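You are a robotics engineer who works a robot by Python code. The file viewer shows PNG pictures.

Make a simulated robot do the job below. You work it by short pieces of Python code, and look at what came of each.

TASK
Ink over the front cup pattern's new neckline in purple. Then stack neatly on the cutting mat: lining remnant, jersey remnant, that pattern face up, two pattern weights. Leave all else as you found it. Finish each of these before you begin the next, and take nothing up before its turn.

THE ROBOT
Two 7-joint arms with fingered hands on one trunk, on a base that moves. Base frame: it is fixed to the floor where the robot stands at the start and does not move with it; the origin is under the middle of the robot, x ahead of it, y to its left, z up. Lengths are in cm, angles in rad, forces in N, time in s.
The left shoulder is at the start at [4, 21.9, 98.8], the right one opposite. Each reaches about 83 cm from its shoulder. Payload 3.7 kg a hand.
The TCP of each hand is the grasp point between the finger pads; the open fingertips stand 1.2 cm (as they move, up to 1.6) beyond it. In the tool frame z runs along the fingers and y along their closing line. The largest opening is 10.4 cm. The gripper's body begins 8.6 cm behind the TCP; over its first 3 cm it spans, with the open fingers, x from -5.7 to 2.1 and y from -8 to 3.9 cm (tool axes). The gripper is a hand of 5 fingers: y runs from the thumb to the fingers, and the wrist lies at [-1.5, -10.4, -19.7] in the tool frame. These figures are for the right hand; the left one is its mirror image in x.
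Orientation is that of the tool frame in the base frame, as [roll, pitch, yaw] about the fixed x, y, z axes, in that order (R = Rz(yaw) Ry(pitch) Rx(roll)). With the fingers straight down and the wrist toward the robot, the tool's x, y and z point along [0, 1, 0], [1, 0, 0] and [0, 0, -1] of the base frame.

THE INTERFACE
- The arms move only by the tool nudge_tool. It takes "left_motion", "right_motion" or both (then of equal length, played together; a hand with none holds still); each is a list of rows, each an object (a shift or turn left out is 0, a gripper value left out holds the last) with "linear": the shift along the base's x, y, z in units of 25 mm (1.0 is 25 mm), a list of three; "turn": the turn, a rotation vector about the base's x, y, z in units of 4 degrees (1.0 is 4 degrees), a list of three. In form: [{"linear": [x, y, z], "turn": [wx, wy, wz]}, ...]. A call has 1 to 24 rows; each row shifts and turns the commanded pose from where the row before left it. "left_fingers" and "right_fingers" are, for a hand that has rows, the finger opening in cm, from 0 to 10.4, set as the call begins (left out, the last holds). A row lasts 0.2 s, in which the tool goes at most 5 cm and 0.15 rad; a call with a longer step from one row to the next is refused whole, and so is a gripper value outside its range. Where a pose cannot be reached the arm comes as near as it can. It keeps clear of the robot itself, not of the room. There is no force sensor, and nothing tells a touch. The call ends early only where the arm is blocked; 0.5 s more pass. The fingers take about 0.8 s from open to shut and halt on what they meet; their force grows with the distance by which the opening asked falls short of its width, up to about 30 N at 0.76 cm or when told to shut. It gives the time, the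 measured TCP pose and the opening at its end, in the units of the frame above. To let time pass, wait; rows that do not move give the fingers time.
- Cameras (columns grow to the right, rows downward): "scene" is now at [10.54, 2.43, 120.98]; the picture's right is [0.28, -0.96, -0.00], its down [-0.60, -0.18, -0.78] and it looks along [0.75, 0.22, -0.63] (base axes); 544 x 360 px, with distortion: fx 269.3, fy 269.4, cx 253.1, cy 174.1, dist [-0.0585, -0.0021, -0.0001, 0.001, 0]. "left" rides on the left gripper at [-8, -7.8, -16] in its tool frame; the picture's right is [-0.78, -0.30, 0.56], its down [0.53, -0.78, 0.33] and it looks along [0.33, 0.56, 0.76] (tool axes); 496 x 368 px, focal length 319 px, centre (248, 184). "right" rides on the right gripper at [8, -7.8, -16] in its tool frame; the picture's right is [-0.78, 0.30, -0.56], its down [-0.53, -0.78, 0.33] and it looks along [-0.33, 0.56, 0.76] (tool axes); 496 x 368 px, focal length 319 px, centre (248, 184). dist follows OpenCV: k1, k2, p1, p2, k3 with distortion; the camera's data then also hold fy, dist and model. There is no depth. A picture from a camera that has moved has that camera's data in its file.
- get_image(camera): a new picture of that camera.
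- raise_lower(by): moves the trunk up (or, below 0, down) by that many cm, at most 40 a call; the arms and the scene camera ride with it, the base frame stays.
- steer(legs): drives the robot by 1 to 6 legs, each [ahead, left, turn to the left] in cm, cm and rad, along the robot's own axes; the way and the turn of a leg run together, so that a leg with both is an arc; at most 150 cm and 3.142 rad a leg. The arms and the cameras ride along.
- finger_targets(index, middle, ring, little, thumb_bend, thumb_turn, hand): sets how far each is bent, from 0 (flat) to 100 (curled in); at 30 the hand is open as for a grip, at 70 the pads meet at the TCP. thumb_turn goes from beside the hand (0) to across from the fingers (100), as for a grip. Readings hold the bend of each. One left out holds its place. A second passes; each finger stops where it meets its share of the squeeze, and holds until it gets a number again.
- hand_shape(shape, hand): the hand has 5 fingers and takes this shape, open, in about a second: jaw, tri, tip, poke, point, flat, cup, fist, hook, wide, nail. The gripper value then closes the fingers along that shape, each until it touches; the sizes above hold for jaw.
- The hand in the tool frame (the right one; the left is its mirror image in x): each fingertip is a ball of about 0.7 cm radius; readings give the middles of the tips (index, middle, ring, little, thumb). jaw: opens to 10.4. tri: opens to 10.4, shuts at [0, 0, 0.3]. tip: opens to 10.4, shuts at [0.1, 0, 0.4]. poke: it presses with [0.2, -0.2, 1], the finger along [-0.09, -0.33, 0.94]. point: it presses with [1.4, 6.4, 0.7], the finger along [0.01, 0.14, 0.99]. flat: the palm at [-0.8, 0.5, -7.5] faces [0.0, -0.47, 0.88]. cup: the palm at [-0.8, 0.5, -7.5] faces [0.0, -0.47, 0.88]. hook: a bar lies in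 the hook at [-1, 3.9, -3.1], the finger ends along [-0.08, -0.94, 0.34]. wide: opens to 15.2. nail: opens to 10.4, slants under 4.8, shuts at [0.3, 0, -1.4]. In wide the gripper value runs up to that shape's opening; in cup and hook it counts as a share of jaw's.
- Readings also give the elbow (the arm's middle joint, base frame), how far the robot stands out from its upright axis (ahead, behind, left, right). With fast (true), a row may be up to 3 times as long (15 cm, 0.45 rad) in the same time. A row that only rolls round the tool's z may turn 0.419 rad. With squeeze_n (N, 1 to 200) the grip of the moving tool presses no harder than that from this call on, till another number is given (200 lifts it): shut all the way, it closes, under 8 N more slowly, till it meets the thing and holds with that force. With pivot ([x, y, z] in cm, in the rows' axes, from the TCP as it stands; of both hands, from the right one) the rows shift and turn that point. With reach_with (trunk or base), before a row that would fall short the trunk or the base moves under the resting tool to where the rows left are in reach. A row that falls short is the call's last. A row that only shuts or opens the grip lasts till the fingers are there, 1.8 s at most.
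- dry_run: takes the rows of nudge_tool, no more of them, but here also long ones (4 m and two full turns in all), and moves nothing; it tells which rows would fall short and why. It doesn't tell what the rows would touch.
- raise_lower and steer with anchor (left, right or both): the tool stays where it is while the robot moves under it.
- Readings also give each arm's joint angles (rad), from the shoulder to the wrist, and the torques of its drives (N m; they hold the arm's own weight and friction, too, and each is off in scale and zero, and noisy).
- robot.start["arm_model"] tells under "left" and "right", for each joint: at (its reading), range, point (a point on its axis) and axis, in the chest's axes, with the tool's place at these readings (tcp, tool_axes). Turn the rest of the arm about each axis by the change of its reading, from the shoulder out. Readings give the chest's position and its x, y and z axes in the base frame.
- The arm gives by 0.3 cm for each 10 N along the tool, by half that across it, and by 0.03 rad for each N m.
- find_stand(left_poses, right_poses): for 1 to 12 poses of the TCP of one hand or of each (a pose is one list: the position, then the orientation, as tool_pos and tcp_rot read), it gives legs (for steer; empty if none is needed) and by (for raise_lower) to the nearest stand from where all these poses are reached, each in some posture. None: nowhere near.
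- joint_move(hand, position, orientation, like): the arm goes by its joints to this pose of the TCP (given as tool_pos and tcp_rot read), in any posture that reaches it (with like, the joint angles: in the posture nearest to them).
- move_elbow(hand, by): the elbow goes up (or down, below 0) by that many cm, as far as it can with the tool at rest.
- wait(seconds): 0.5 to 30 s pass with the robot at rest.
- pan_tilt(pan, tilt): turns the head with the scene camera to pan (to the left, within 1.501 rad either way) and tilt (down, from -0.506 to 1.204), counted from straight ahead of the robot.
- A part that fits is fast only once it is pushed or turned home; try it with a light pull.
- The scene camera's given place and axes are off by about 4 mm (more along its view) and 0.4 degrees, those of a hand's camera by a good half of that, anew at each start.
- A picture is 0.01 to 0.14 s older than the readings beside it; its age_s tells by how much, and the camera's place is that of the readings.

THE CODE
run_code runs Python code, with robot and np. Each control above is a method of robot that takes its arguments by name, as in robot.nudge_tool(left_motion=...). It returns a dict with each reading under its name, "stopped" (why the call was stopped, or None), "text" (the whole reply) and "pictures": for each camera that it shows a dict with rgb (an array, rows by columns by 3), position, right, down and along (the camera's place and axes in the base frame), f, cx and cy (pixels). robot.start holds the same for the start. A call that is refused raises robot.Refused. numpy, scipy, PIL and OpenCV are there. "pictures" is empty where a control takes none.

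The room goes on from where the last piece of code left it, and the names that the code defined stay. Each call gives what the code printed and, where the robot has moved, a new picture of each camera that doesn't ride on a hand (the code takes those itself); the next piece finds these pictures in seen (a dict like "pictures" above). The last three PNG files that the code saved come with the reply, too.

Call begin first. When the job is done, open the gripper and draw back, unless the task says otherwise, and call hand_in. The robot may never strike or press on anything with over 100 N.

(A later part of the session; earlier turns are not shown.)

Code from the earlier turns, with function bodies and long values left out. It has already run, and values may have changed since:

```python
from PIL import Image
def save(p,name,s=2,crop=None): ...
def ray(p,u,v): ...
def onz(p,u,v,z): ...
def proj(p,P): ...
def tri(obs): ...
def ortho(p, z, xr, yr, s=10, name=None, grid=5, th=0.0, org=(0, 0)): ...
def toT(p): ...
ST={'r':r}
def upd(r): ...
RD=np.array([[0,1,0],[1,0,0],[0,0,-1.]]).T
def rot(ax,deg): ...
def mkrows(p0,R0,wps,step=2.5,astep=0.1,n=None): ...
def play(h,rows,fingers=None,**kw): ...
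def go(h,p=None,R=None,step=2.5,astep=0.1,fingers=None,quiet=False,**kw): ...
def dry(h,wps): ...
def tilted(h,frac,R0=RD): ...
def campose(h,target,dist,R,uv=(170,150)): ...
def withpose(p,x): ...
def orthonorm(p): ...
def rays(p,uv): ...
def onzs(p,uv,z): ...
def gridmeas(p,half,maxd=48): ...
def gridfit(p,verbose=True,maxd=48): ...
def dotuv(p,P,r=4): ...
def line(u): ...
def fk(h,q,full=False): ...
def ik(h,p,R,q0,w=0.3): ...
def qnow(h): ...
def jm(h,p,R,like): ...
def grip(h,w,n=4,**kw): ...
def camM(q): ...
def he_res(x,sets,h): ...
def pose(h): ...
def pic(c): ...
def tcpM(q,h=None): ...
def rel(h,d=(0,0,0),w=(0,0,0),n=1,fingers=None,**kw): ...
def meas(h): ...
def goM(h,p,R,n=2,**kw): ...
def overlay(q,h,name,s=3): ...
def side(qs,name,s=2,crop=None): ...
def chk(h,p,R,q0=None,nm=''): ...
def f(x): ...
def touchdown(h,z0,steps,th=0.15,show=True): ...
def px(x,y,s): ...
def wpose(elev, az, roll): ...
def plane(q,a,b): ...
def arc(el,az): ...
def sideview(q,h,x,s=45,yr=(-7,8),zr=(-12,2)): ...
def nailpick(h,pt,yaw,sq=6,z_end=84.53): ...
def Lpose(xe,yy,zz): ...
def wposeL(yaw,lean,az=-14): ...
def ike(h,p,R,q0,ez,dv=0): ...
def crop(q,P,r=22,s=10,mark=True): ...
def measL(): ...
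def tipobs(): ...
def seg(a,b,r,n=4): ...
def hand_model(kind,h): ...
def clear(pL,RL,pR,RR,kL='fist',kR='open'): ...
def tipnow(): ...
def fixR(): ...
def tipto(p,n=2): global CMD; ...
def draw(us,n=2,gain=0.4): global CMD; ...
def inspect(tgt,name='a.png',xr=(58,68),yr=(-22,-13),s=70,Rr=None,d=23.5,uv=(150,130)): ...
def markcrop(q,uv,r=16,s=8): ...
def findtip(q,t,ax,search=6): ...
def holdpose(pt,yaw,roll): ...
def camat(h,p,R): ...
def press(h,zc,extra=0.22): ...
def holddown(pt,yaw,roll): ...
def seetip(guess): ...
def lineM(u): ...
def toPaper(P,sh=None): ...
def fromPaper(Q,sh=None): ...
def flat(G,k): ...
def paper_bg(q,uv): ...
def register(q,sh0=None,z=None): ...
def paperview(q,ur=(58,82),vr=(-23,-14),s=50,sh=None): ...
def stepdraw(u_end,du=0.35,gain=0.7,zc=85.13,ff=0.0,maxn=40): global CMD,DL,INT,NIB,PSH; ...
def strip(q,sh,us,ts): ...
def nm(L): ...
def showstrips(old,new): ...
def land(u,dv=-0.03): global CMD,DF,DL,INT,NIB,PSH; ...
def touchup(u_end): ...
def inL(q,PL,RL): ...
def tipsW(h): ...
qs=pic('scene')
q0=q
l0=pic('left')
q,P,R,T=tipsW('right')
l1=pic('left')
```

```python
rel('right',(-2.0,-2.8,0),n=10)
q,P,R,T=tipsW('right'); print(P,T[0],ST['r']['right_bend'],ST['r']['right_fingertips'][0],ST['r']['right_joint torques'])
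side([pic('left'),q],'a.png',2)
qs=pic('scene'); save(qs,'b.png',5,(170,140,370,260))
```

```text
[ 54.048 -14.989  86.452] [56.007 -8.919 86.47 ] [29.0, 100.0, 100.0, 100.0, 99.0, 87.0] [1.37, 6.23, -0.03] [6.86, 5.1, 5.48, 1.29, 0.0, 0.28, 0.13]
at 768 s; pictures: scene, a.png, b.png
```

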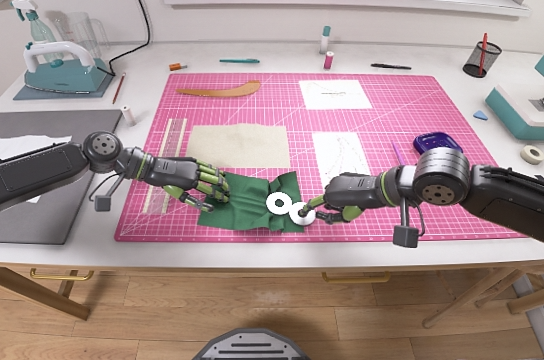

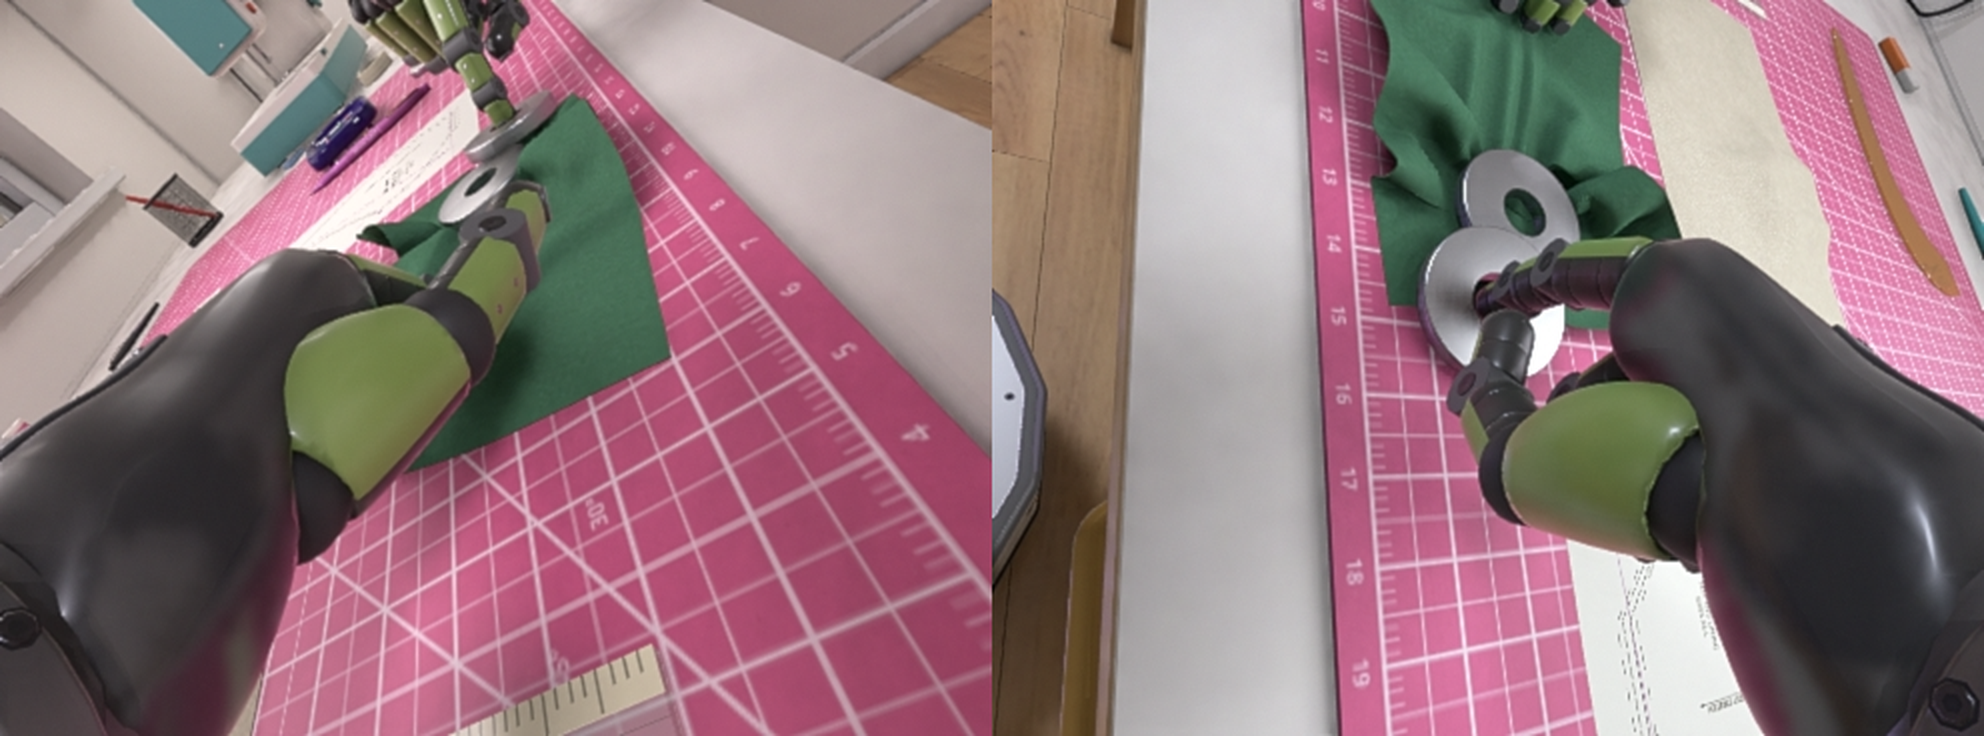

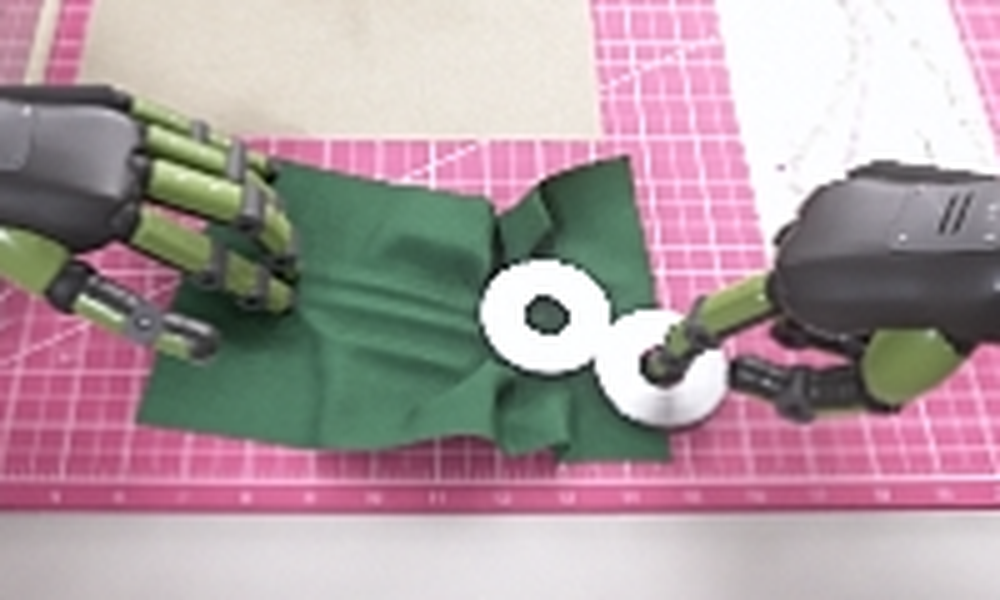

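```python
rel('right',(-1.5,-2.0,-0.25),n=6)
q,P,R,T=tipsW('right'); print(P,T[0])
rel('right',(-0.4,-2.0,86.17-T[0][2]),n=4)
q,P,R,T=tipsW('right'); print(P,T[0],ST['r']['right_joint angles'])
side([pic('left'),q],'a.png',2)
qs=pic('scene'); save(qs,'b.png',5,(170,140,370,260))
```

```text
[ 52.587 -16.944  86.207] [ 54.648 -10.84   86.159]
[ 52.279 -18.966  86.155] [ 54.251 -13.007  86.215] [0.997, 1.374, -1.306, 2.283, 1.4, -0.78, -0.175]
at 774 s; pictures: scene, a.png, b.png
```

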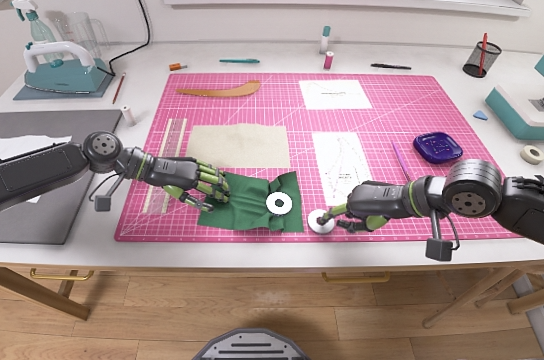

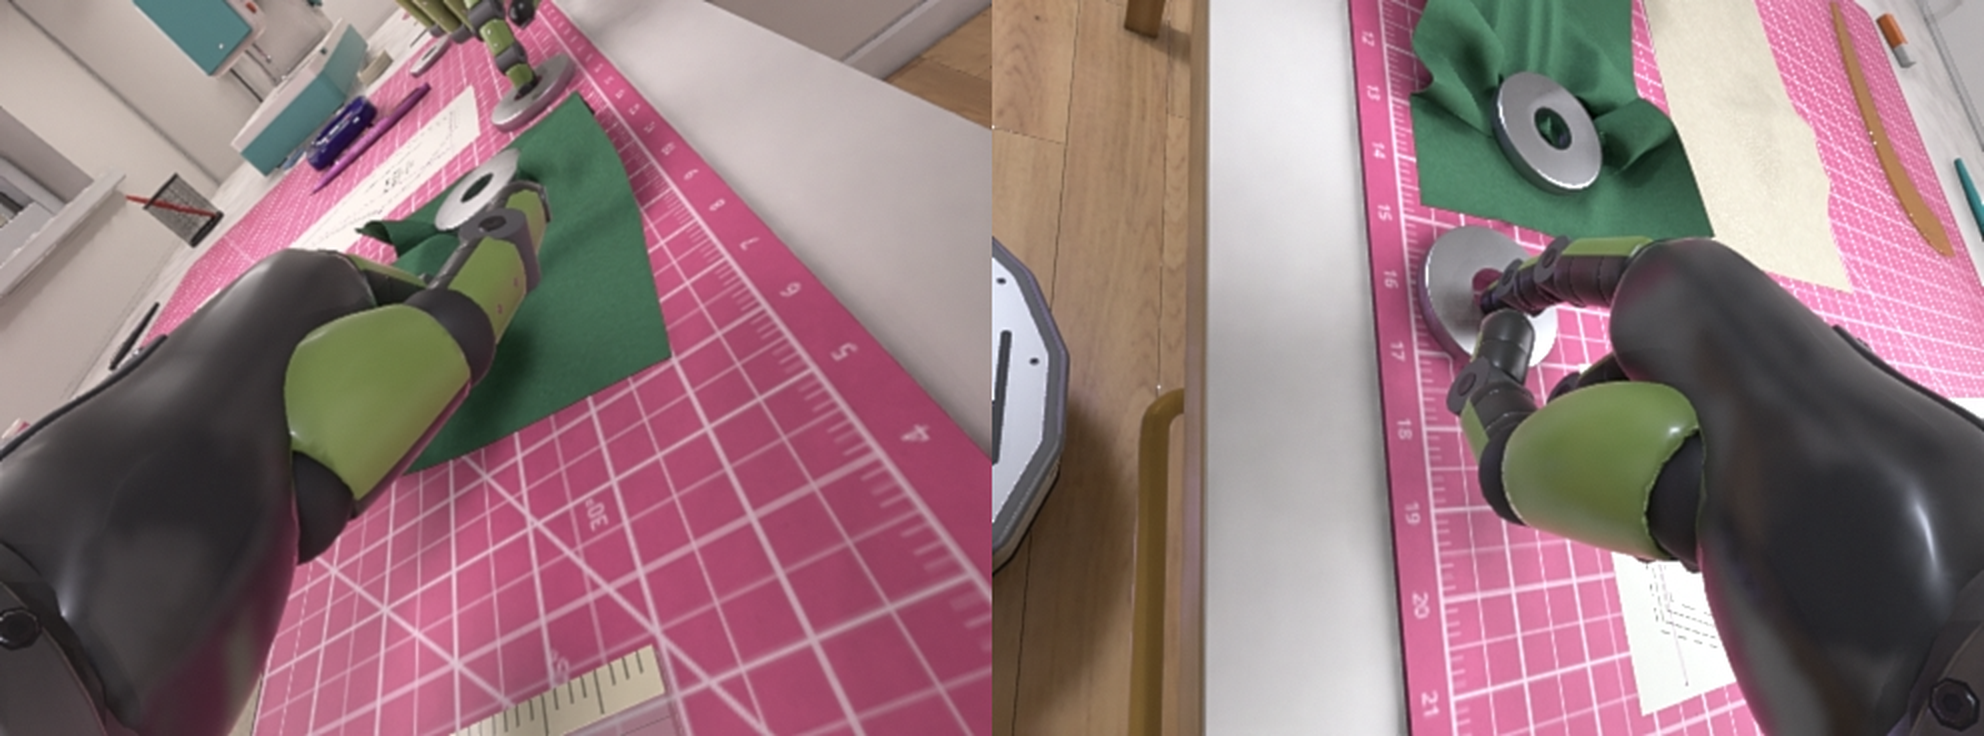

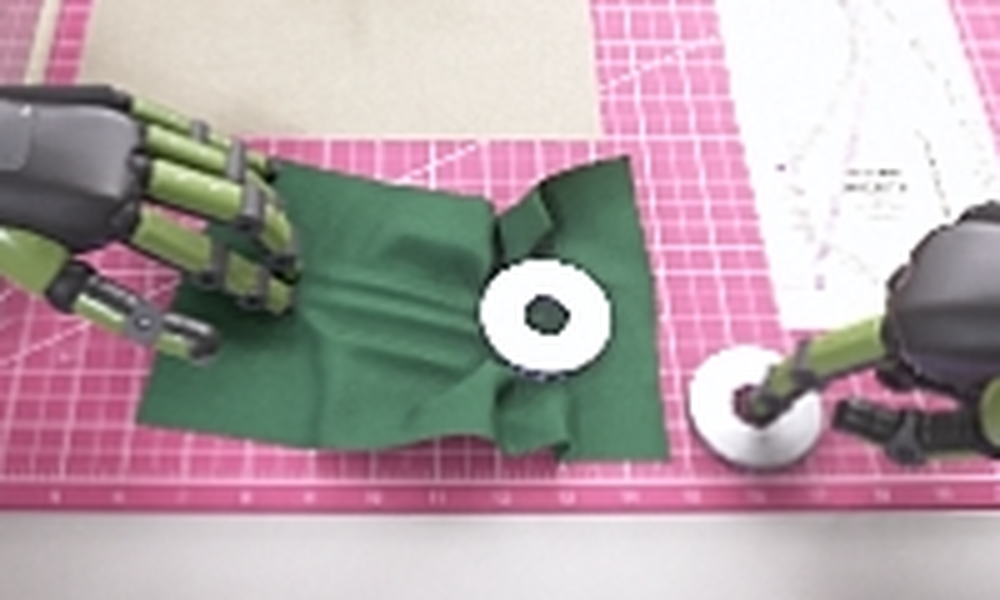

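```python
def dragto(pts,z=86.2,step=0.8):
    q,P,R,T=tipsW('right'); tip=np.array(ST['r']['right_fingertips'][0])
    wps=[]
    for (u,v,yaw) in pts:
        Rr=rot('z',yaw)@RD; wps.append((np.array([u,v,z])-Rr@tip,Rr))
    play('right',mkrows(P,R,wps,step=step,astep=0.04))
    q,P,R,T=tipsW('right'); print(T[0],ST['r']['right_joint angles']); return q
q=dragto([(54.2,-17,55),(54.2,-22,48)],z=86.22,step=1.0)
q=dragto([(54.2,-26,42),(54.2,-30,36)],z=86.22,step=1.0)
q=dragto([(54.4,-35,28),(54.8,-40,20)],z=86.22,step=1.0)
rel('right',(0,0.3,0),n=2)
rel('right',(0,0,3),n=4)
save(pic('right'),'a.png',2)
```

```text
[ 54.085 -21.849  86.265] [0.934, 1.651, -1.314, 2.264, 1.555, -0.623, -0.307]
[ 54.264 -29.89   86.013] [1.009, 1.82, -1.45, 2.199, 1.665, -0.525, -0.38]
[ 54.684 -40.06   86.368] [1.005, 1.944, -1.494, 2.07, 1.796, -0.452, -0.401]
at 785 s; pictures: scene, a.png
```

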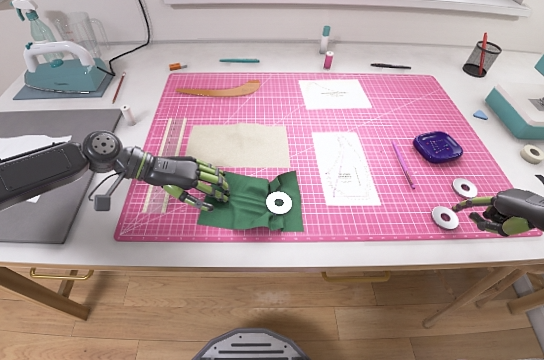

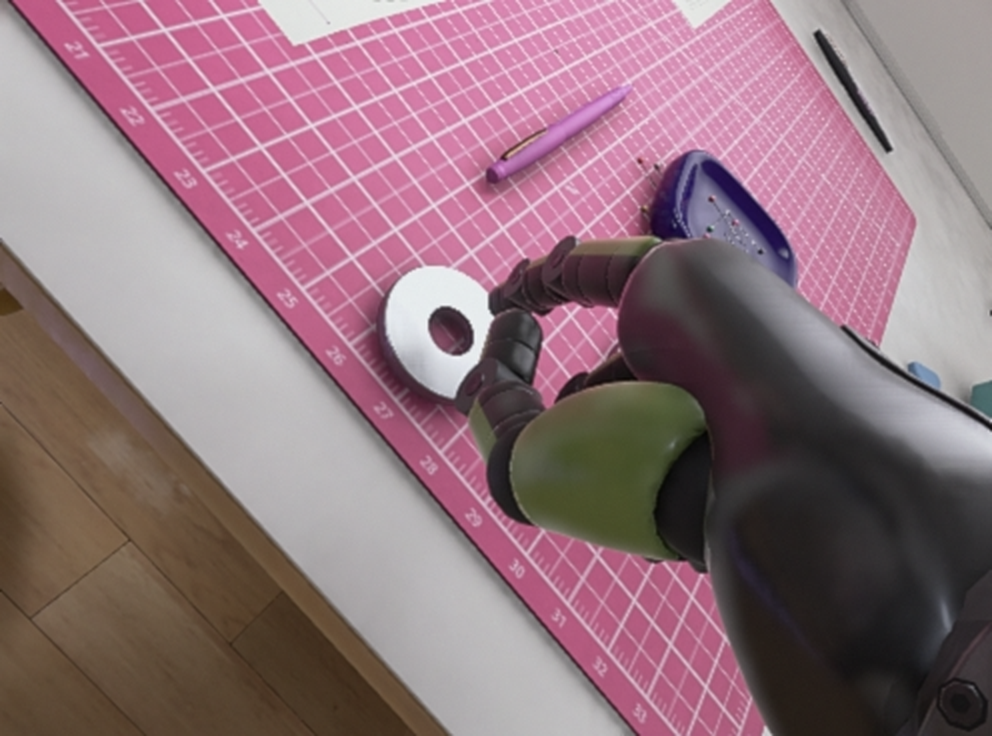

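```python
p,Rr=holdpose((58.0,-8.0),60,0)
go('right',p+[0,0,5],Rr)
qR,P,R,T=tipsW('right'); qL,_,_=meas('left'); qs=gridfit(pic('scene'),maxd=70)
side([qL,qR],'a.png',2); save(qs,'b.png',5,(170,140,370,260))
```

```text
right at [ 56.122 -14.108  91.18 ] err [0.087 0.056 0.125] ang 0.41 w 9.6
n 87 inl 83 med 0.0089 dp [0.465 0.713 0.   ] dr deg [-0.168  0.433 -0.393]
at 788 s; pictures: scene, a.png, b.png
```

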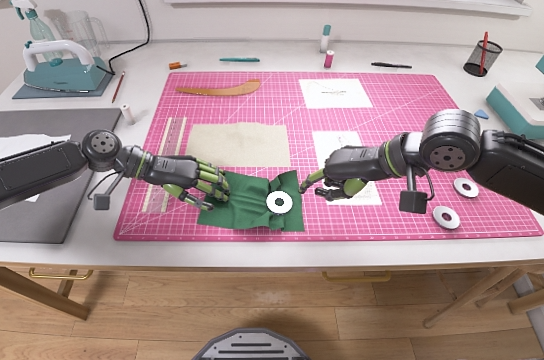

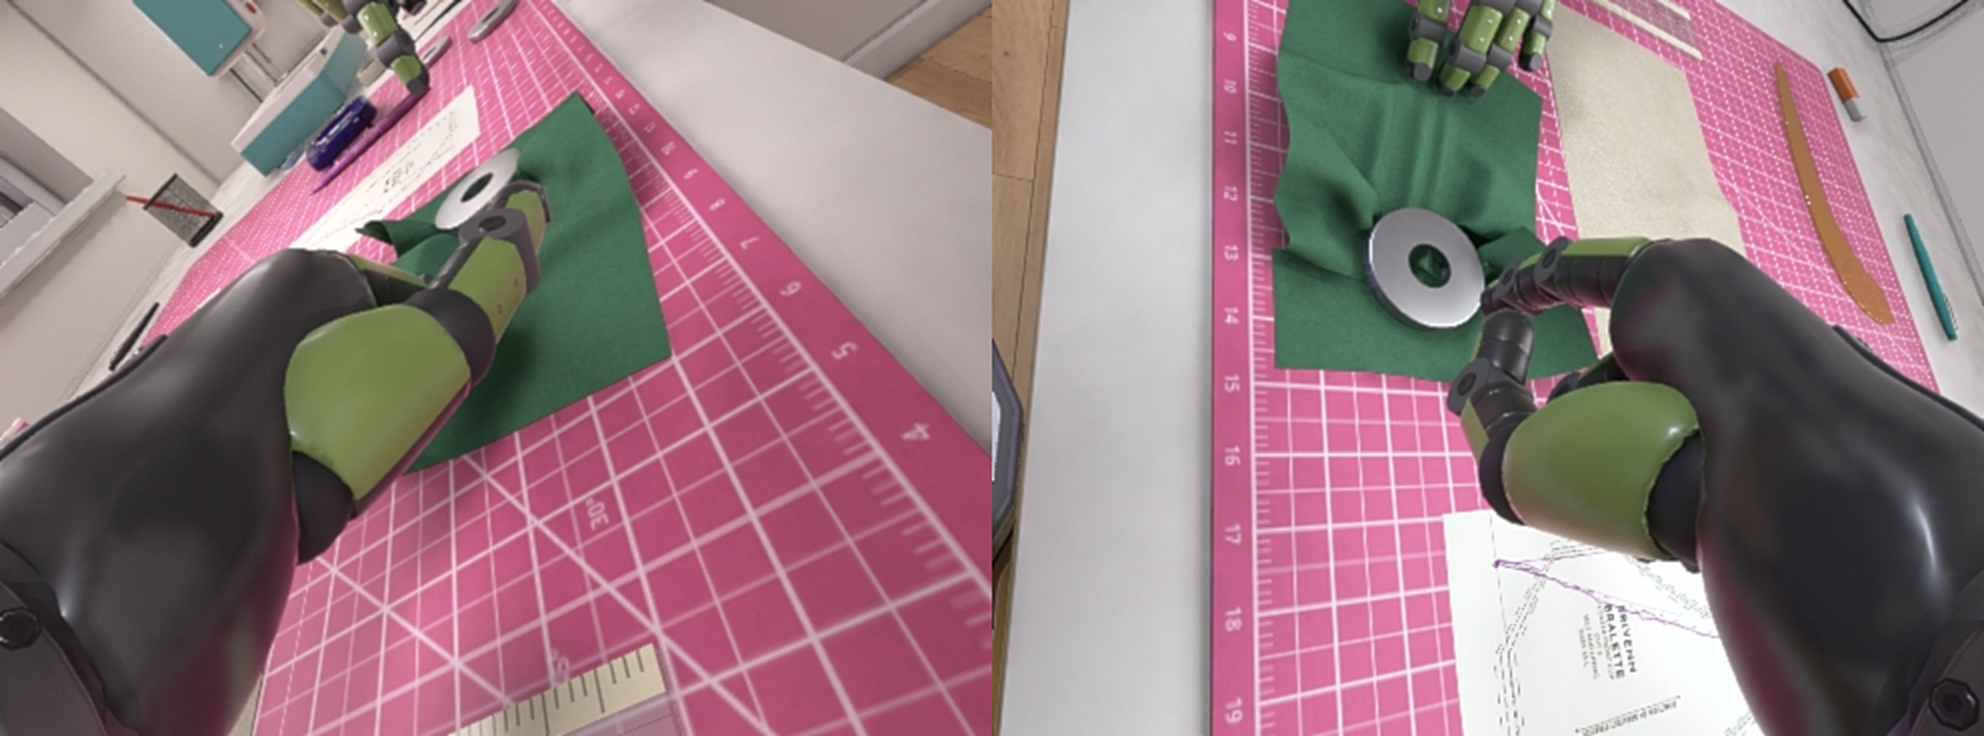

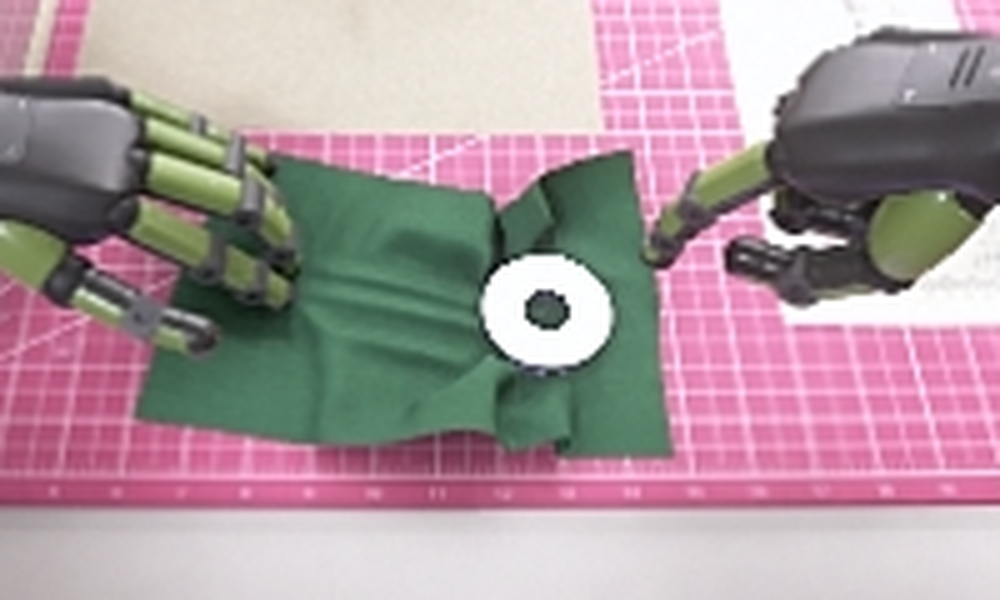

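```python
X,e=tri([(qL,238.25,92.75),(qR,218.25,131.75),(qs,279.0,201.6)]); print(X,e)
print(tri([(qL,238.25,92.75),(qR,218.25,131.75)]))
q,P,R,T=tipsW('left'); print(P,T[:3],ST['r']['left_joint torques'])
tipR=np.array(ST['r']['right_fingertips'][0])
goM('right',X+[0,0,1.6]-Rr@tipR,Rr,step=1.5)
goM('right',X+[0,0,0.05]-Rr@tipR,Rr,step=0.5)
q,P,R,T=tipsW('right'); print(T[0])
side([pic('left'),q],'a.png',2)
```

```text
[58.606 -3.403 86.258] [0.326, 0.522, 0.584]
(array([58.55 , -4.045, 86.336]), [0.007, 0.007])
[60.166 13.022 84.089] [[59.503  7.398 85.894]
 [61.223  7.217 85.914]
 [62.845  7.686 86.094]] [10.5, 2.96, 4.9, 1.05, -0.32, 0.03, -0.04]
M [56.509 -9.56  87.873] err [-0.087  0.026  0.085] rot [0.077 0.312 0.198]
M [56.684 -9.603 86.504] err [ 0.088 -0.017  0.266] rot [ 0.551 -0.406  0.304]
[58.716 -3.298 86.637]
at 796 s; pictures: scene, a.png
```

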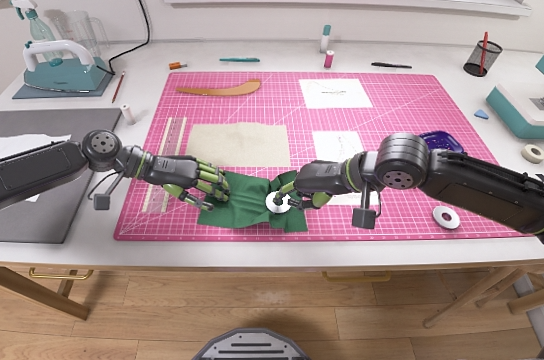

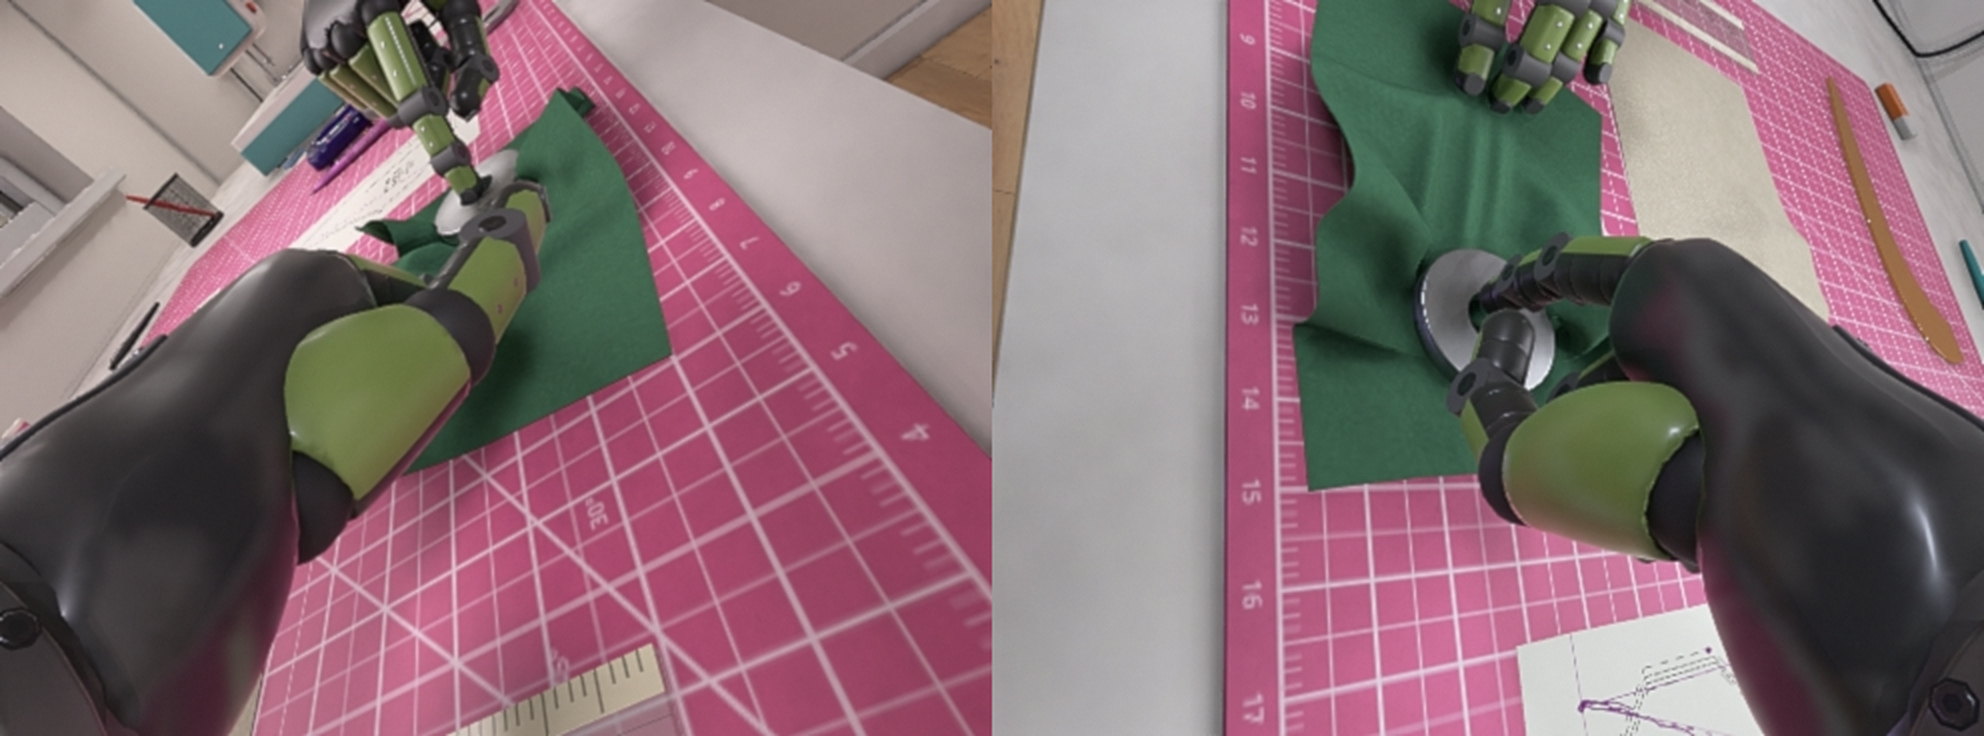

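```python
rel('right',(0,0,0.5),n=2)
goM('right',np.array([58.55,-4.15,86.9])-Rr@tipR,Rr,step=0.4)
goM('right',np.array([58.5,-4.25,86.33])-Rr@tipR,Rr,step=0.3)
q0=pic('right')
q=dragto([(57.0,-7.0,60)],z=86.33,step=0.35)
side([q0,q],'a.png',2)
qs=pic('scene'); save(qs,'b.png',5,(170,140,370,260))
```

```text
M [ 56.486 -10.48   86.774] err [-0.053 -0.147 -0.056] rot [-0.299 -0.118 -0.313]
M [ 56.519 -10.454  86.206] err [ 0.03  -0.021 -0.054] rot [-0.325 -0.147 -0.259]
[57.104 -7.019 86.519] [1.023, 1.136, -1.26, 2.234, 1.271, -0.909, 0.023]
at 806 s; pictures: scene, a.png, b.png
```

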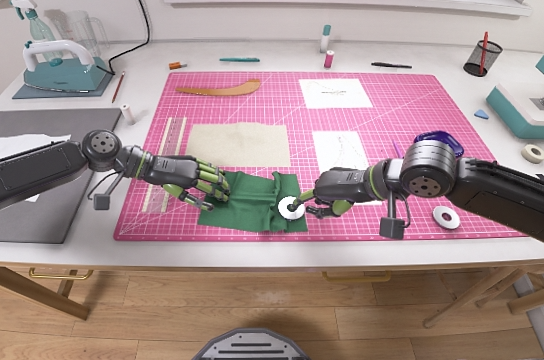

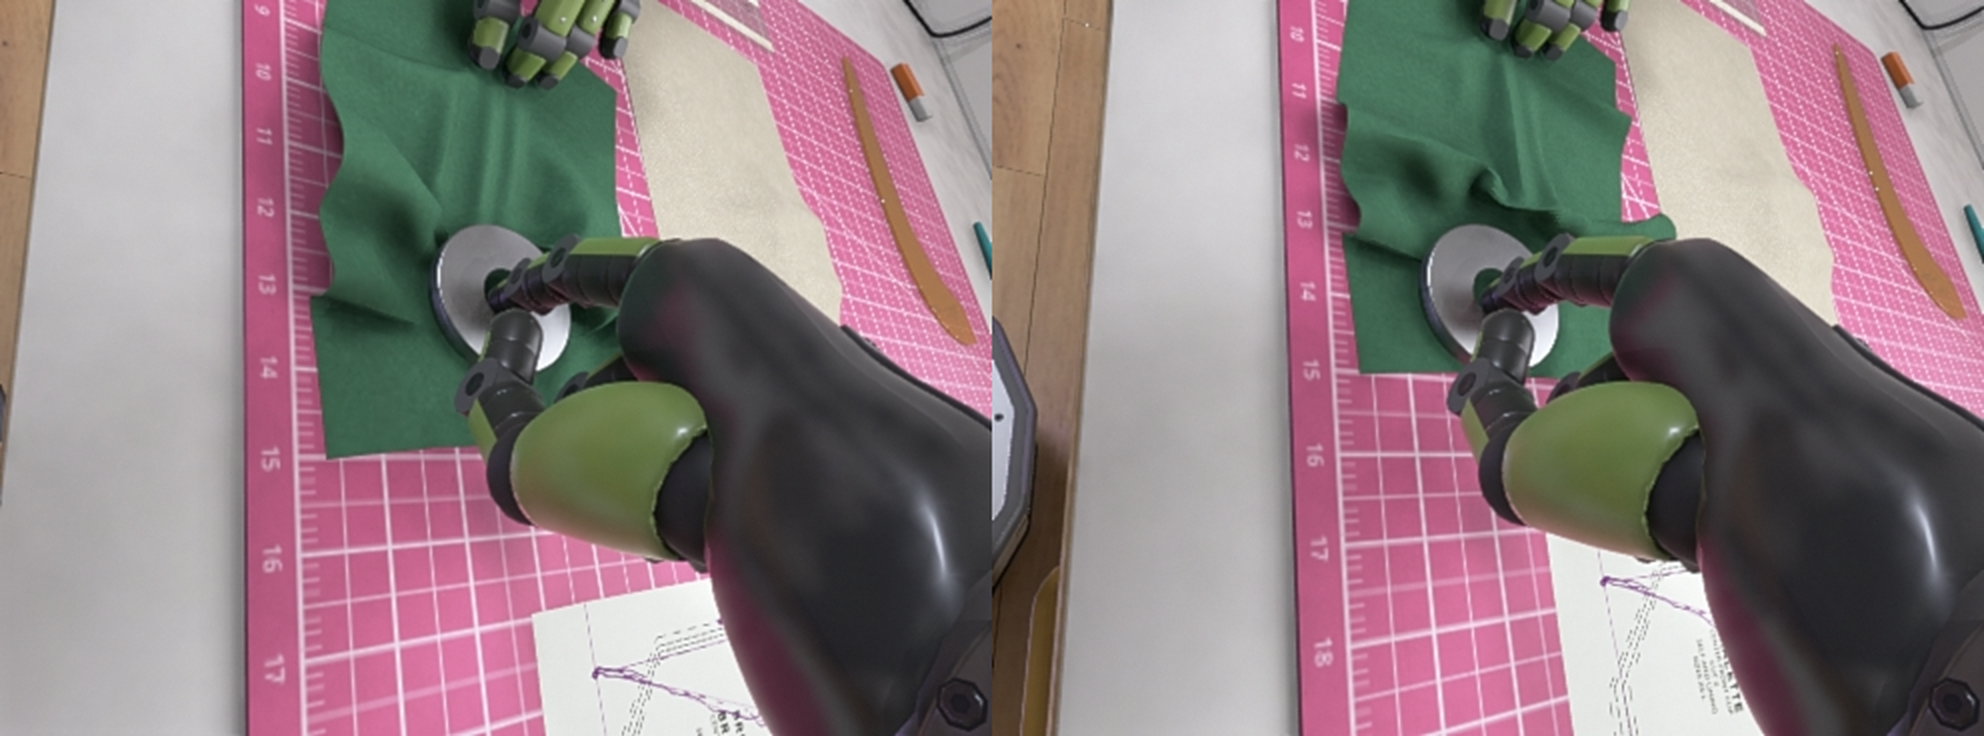

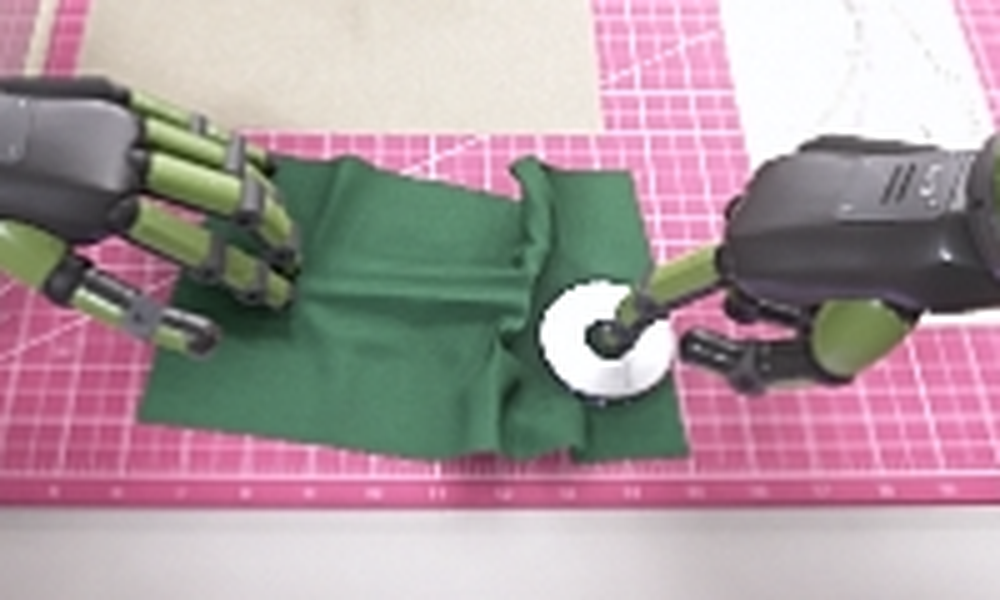

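```python
q0=dragto([(54.8,-10.0,60)],z=86.25,step=0.4)
q=dragto([(54.2,-14.0,58)],z=86.25,step=0.4)
side([q0,q],'a.png',2)
qs=pic('scene'); save(qs,'b.png',5,(170,140,370,260))
```

```text
[54.698 -9.932 86.181] [0.983, 1.279, -1.257, 2.299, 1.314, -0.848, -0.061]
[ 54.188 -13.979  86.306] [0.955, 1.419, -1.246, 2.292, 1.433, -0.784, -0.187]
at 816 s; pictures: scene, a.png, b.png
```

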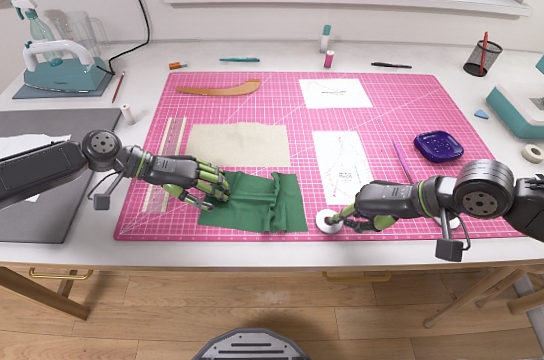

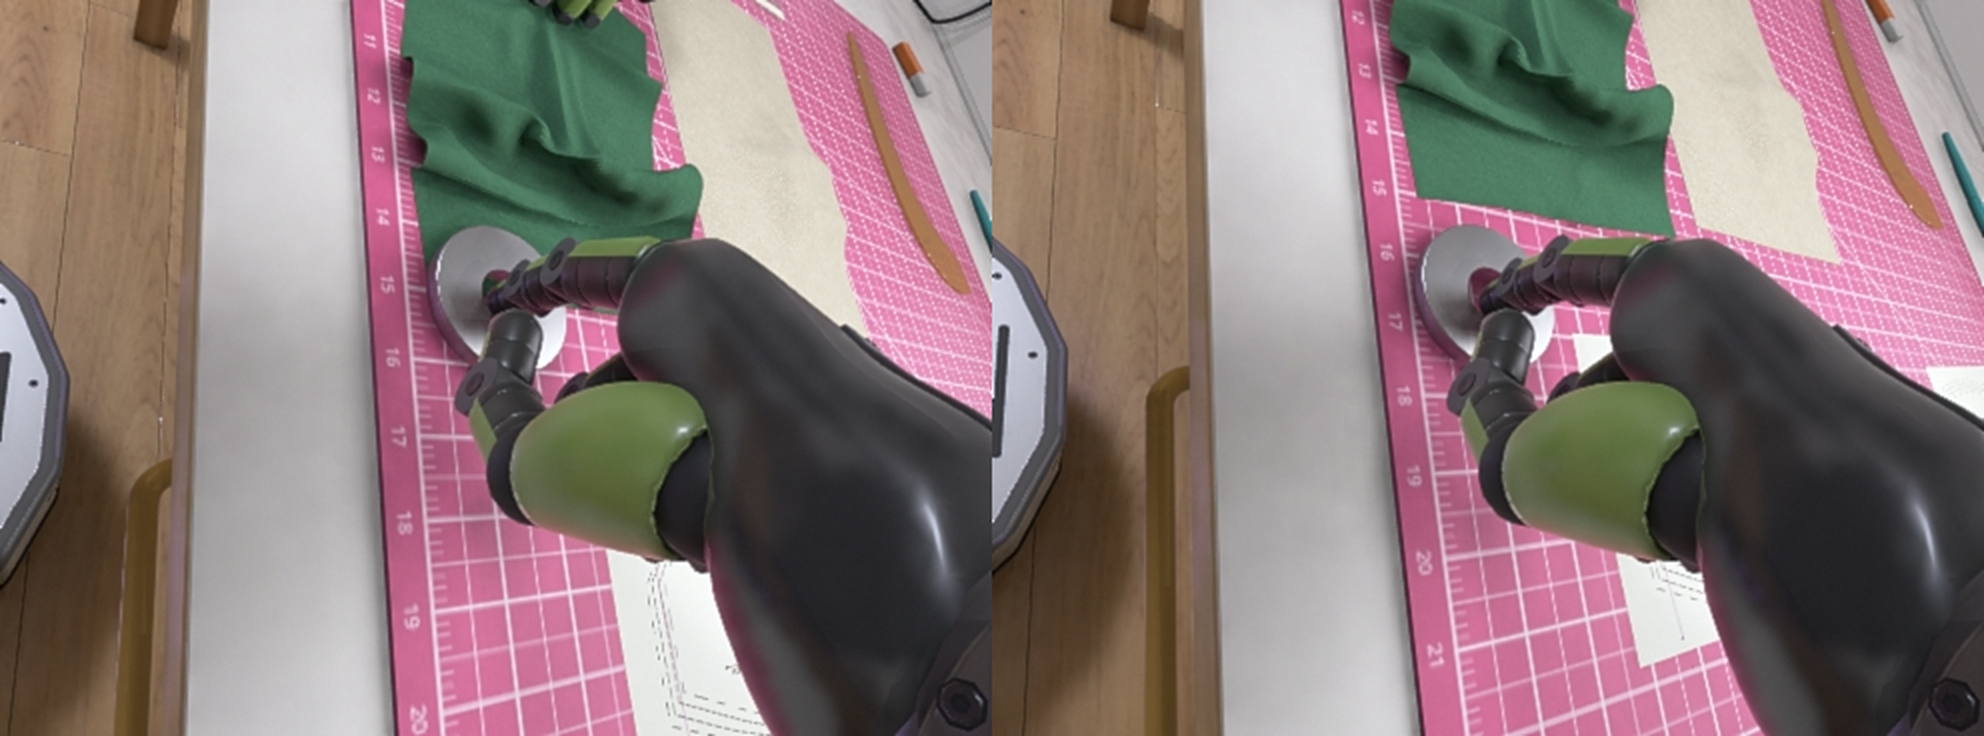

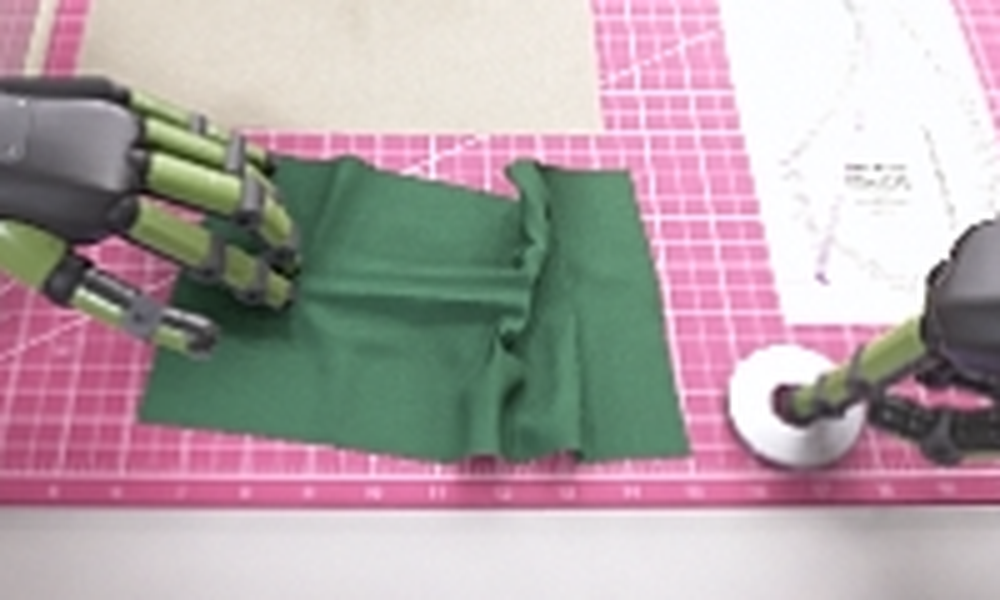

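```python
q=dragto([(54.2,-18,54),(54.2,-23,47)],z=86.22,step=1.0)
q=dragto([(54.3,-27,41),(54.7,-32.2,33)],z=86.25,step=1.0)
rel('right',(0,0.3,0),n=2)
rel('right',(0,0,3),n=4)
qR,_,_=meas('right')
rel('right',(0,2,6),n=3)
rel('left',(0,0,2),n=4); rel('left',(0,4,6),n=4)
save(qR,'a.png',2)
qs=pic('scene'); save(qs,'b.png',5,(170,110,370,260))
```

```text
[ 54.064 -23.12   86.159] [0.888, 1.689, -1.271, 2.253, 1.606, -0.602, -0.351]
[ 54.904 -32.046  86.331] [0.871, 1.855, -1.326, 2.164, 1.749, -0.489, -0.417]
at 831 s; pictures: scene, a.png, b.png
```

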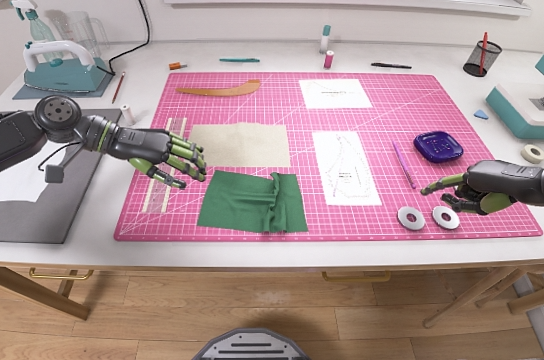

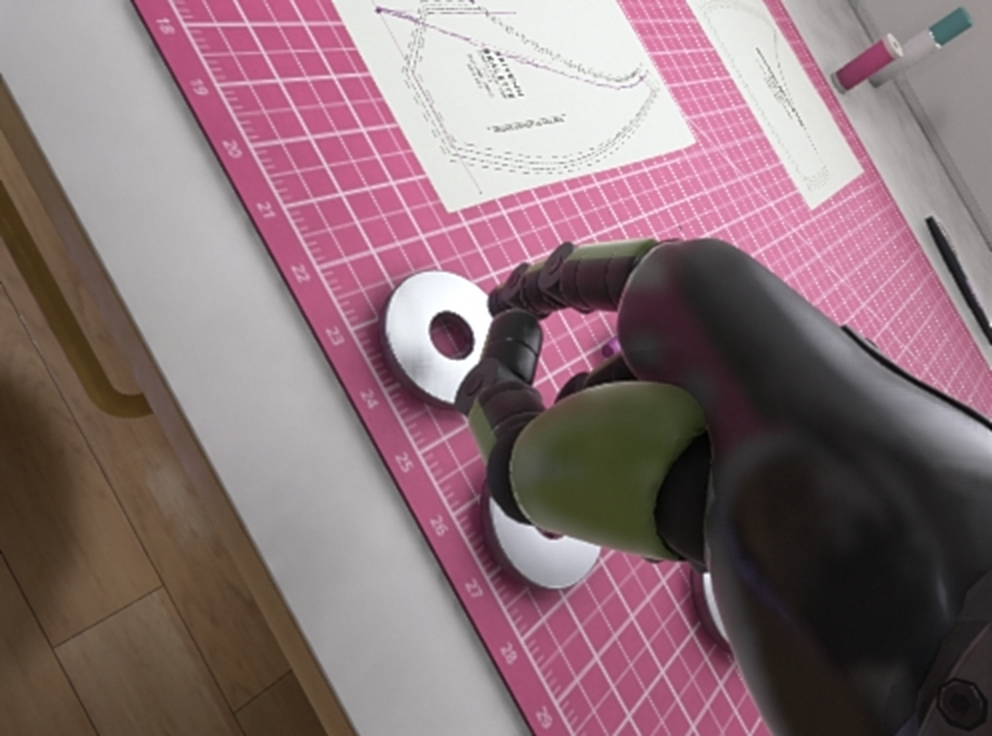

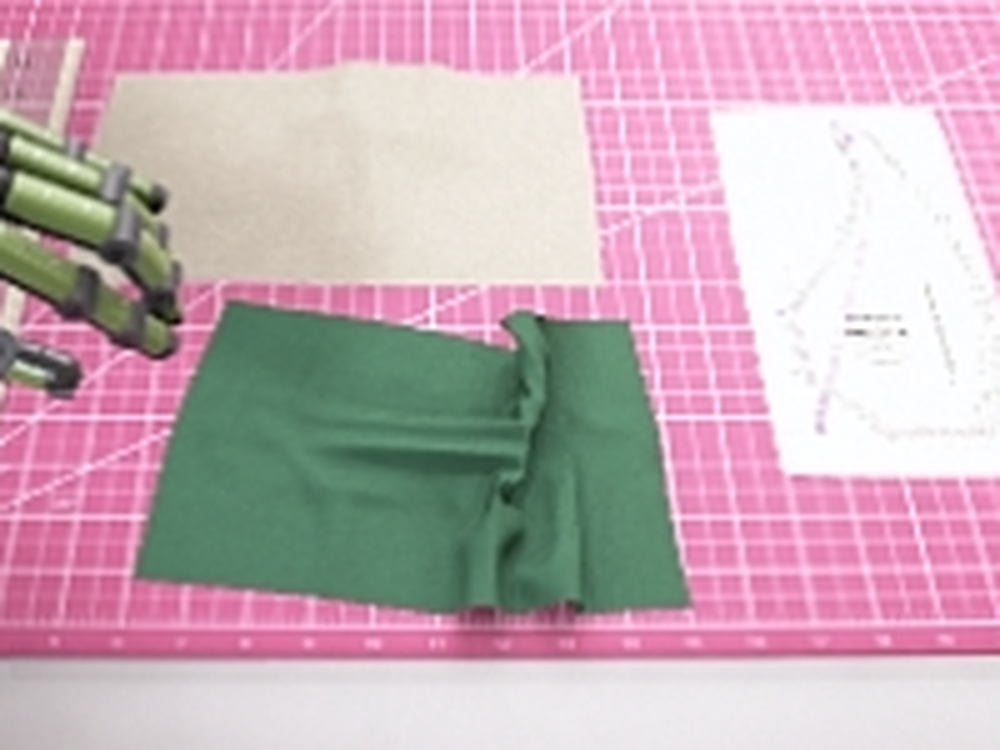

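```python
RL=rot('z',-28)@RD; RR=rot('z',28)@RD
go('left',(66,14,95),RL); go('right',(66,-10,95),RR)
for h in ('left','right'):
    upd(robot.hand_shape(shape='tip',hand=h))
for w in (0,1.0,2.0,3.0):
    r=upd(robot.nudge_tool(left_motion=[{'linear':[0,0,0]}]*4,right_motion=[{'linear':[0,0,0]}]*4,left_fingers=w,right_fingers=w))
    print(w,r['right_grip_width'],r['right_fingertips'],r['left_fingertips'])
qL,_,_=meas('left'); qR,_,_=meas('right')
side([qL,qR],'a.png',2)
a=ortho(qL,85.42,(50,88),(-14,22),22,grid=2); b=ortho(qR,85.42,(50,88),(-14,22),22,grid=2)
Image.fromarray(np.hstack([a,b])).save('b.png')
```

```text
left at [66.191 14.143 95.03 ] err [0.191 0.143 0.03 ] ang 0.42 w 4.79
right at [ 65.78  -10.071  95.08 ] err [-0.22  -0.071  0.08 ] ang 0.13 w 0.0
0 0.01 [[0.51, -1.29, -0.31], [-0.91, -0.31, -5.4], [-2.56, -0.69, -6.3], [-3.59, -0.73, -6.78], [-0.59, 0.64, -0.41]] [[-0.25, 0.1, 0.28], [0.95, -0.44, -5.18], [2.47, -0.72, -6.06], [3.62, -0.81, -6.6], [0.44, -0.42, 0.13]]
1.0 0.87 [[0.1, 1.16, 0.47], [-0.95, -0.45, -4.63], [-2.48, -0.66, -5.48], [-3.71, -0.79, -6.18], [-0.02, -1.3, 0.33]] [[-0.16, 1.2, 0.35], [0.89, -0.27, -4.71], [2.56, -0.72, -5.49], [3.72, -0.78, -6.17], [0.0, -1.32, 0.24]]
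2.0 2.14 [[0.04, 1.7, 0.41], [-0.95, -0.45, -4.63], [-2.48, -0.66, -5.48], [-3.71, -0.79, -6.18], [-0.05, -1.73, 0.3]] [[-0.07, 1.62, 0.4], [0.89, -0.27, -4.71], [2.56, -0.72, -5.49], [3.72, -0.78, -6.17], [0.01, -1.81, 0.29]]
3.0 3.13 [[0.0, 2.24, 0.36], [-0.95, -0.45, -4.63], [-2.48, -0.66, -5.48], [-3.71, -0.79, -6.18], [-0.01, -2.33, 0.32]] [[-0.01, 2.1, 0.44], [0.89, -0.27, -4.71], [2.56, -0.72, -5.49], [3.72, -0.78, -6.17], [0.04, -2.34, 0.29]]
at 847 s; pictures: scene, a.png, b.png
```

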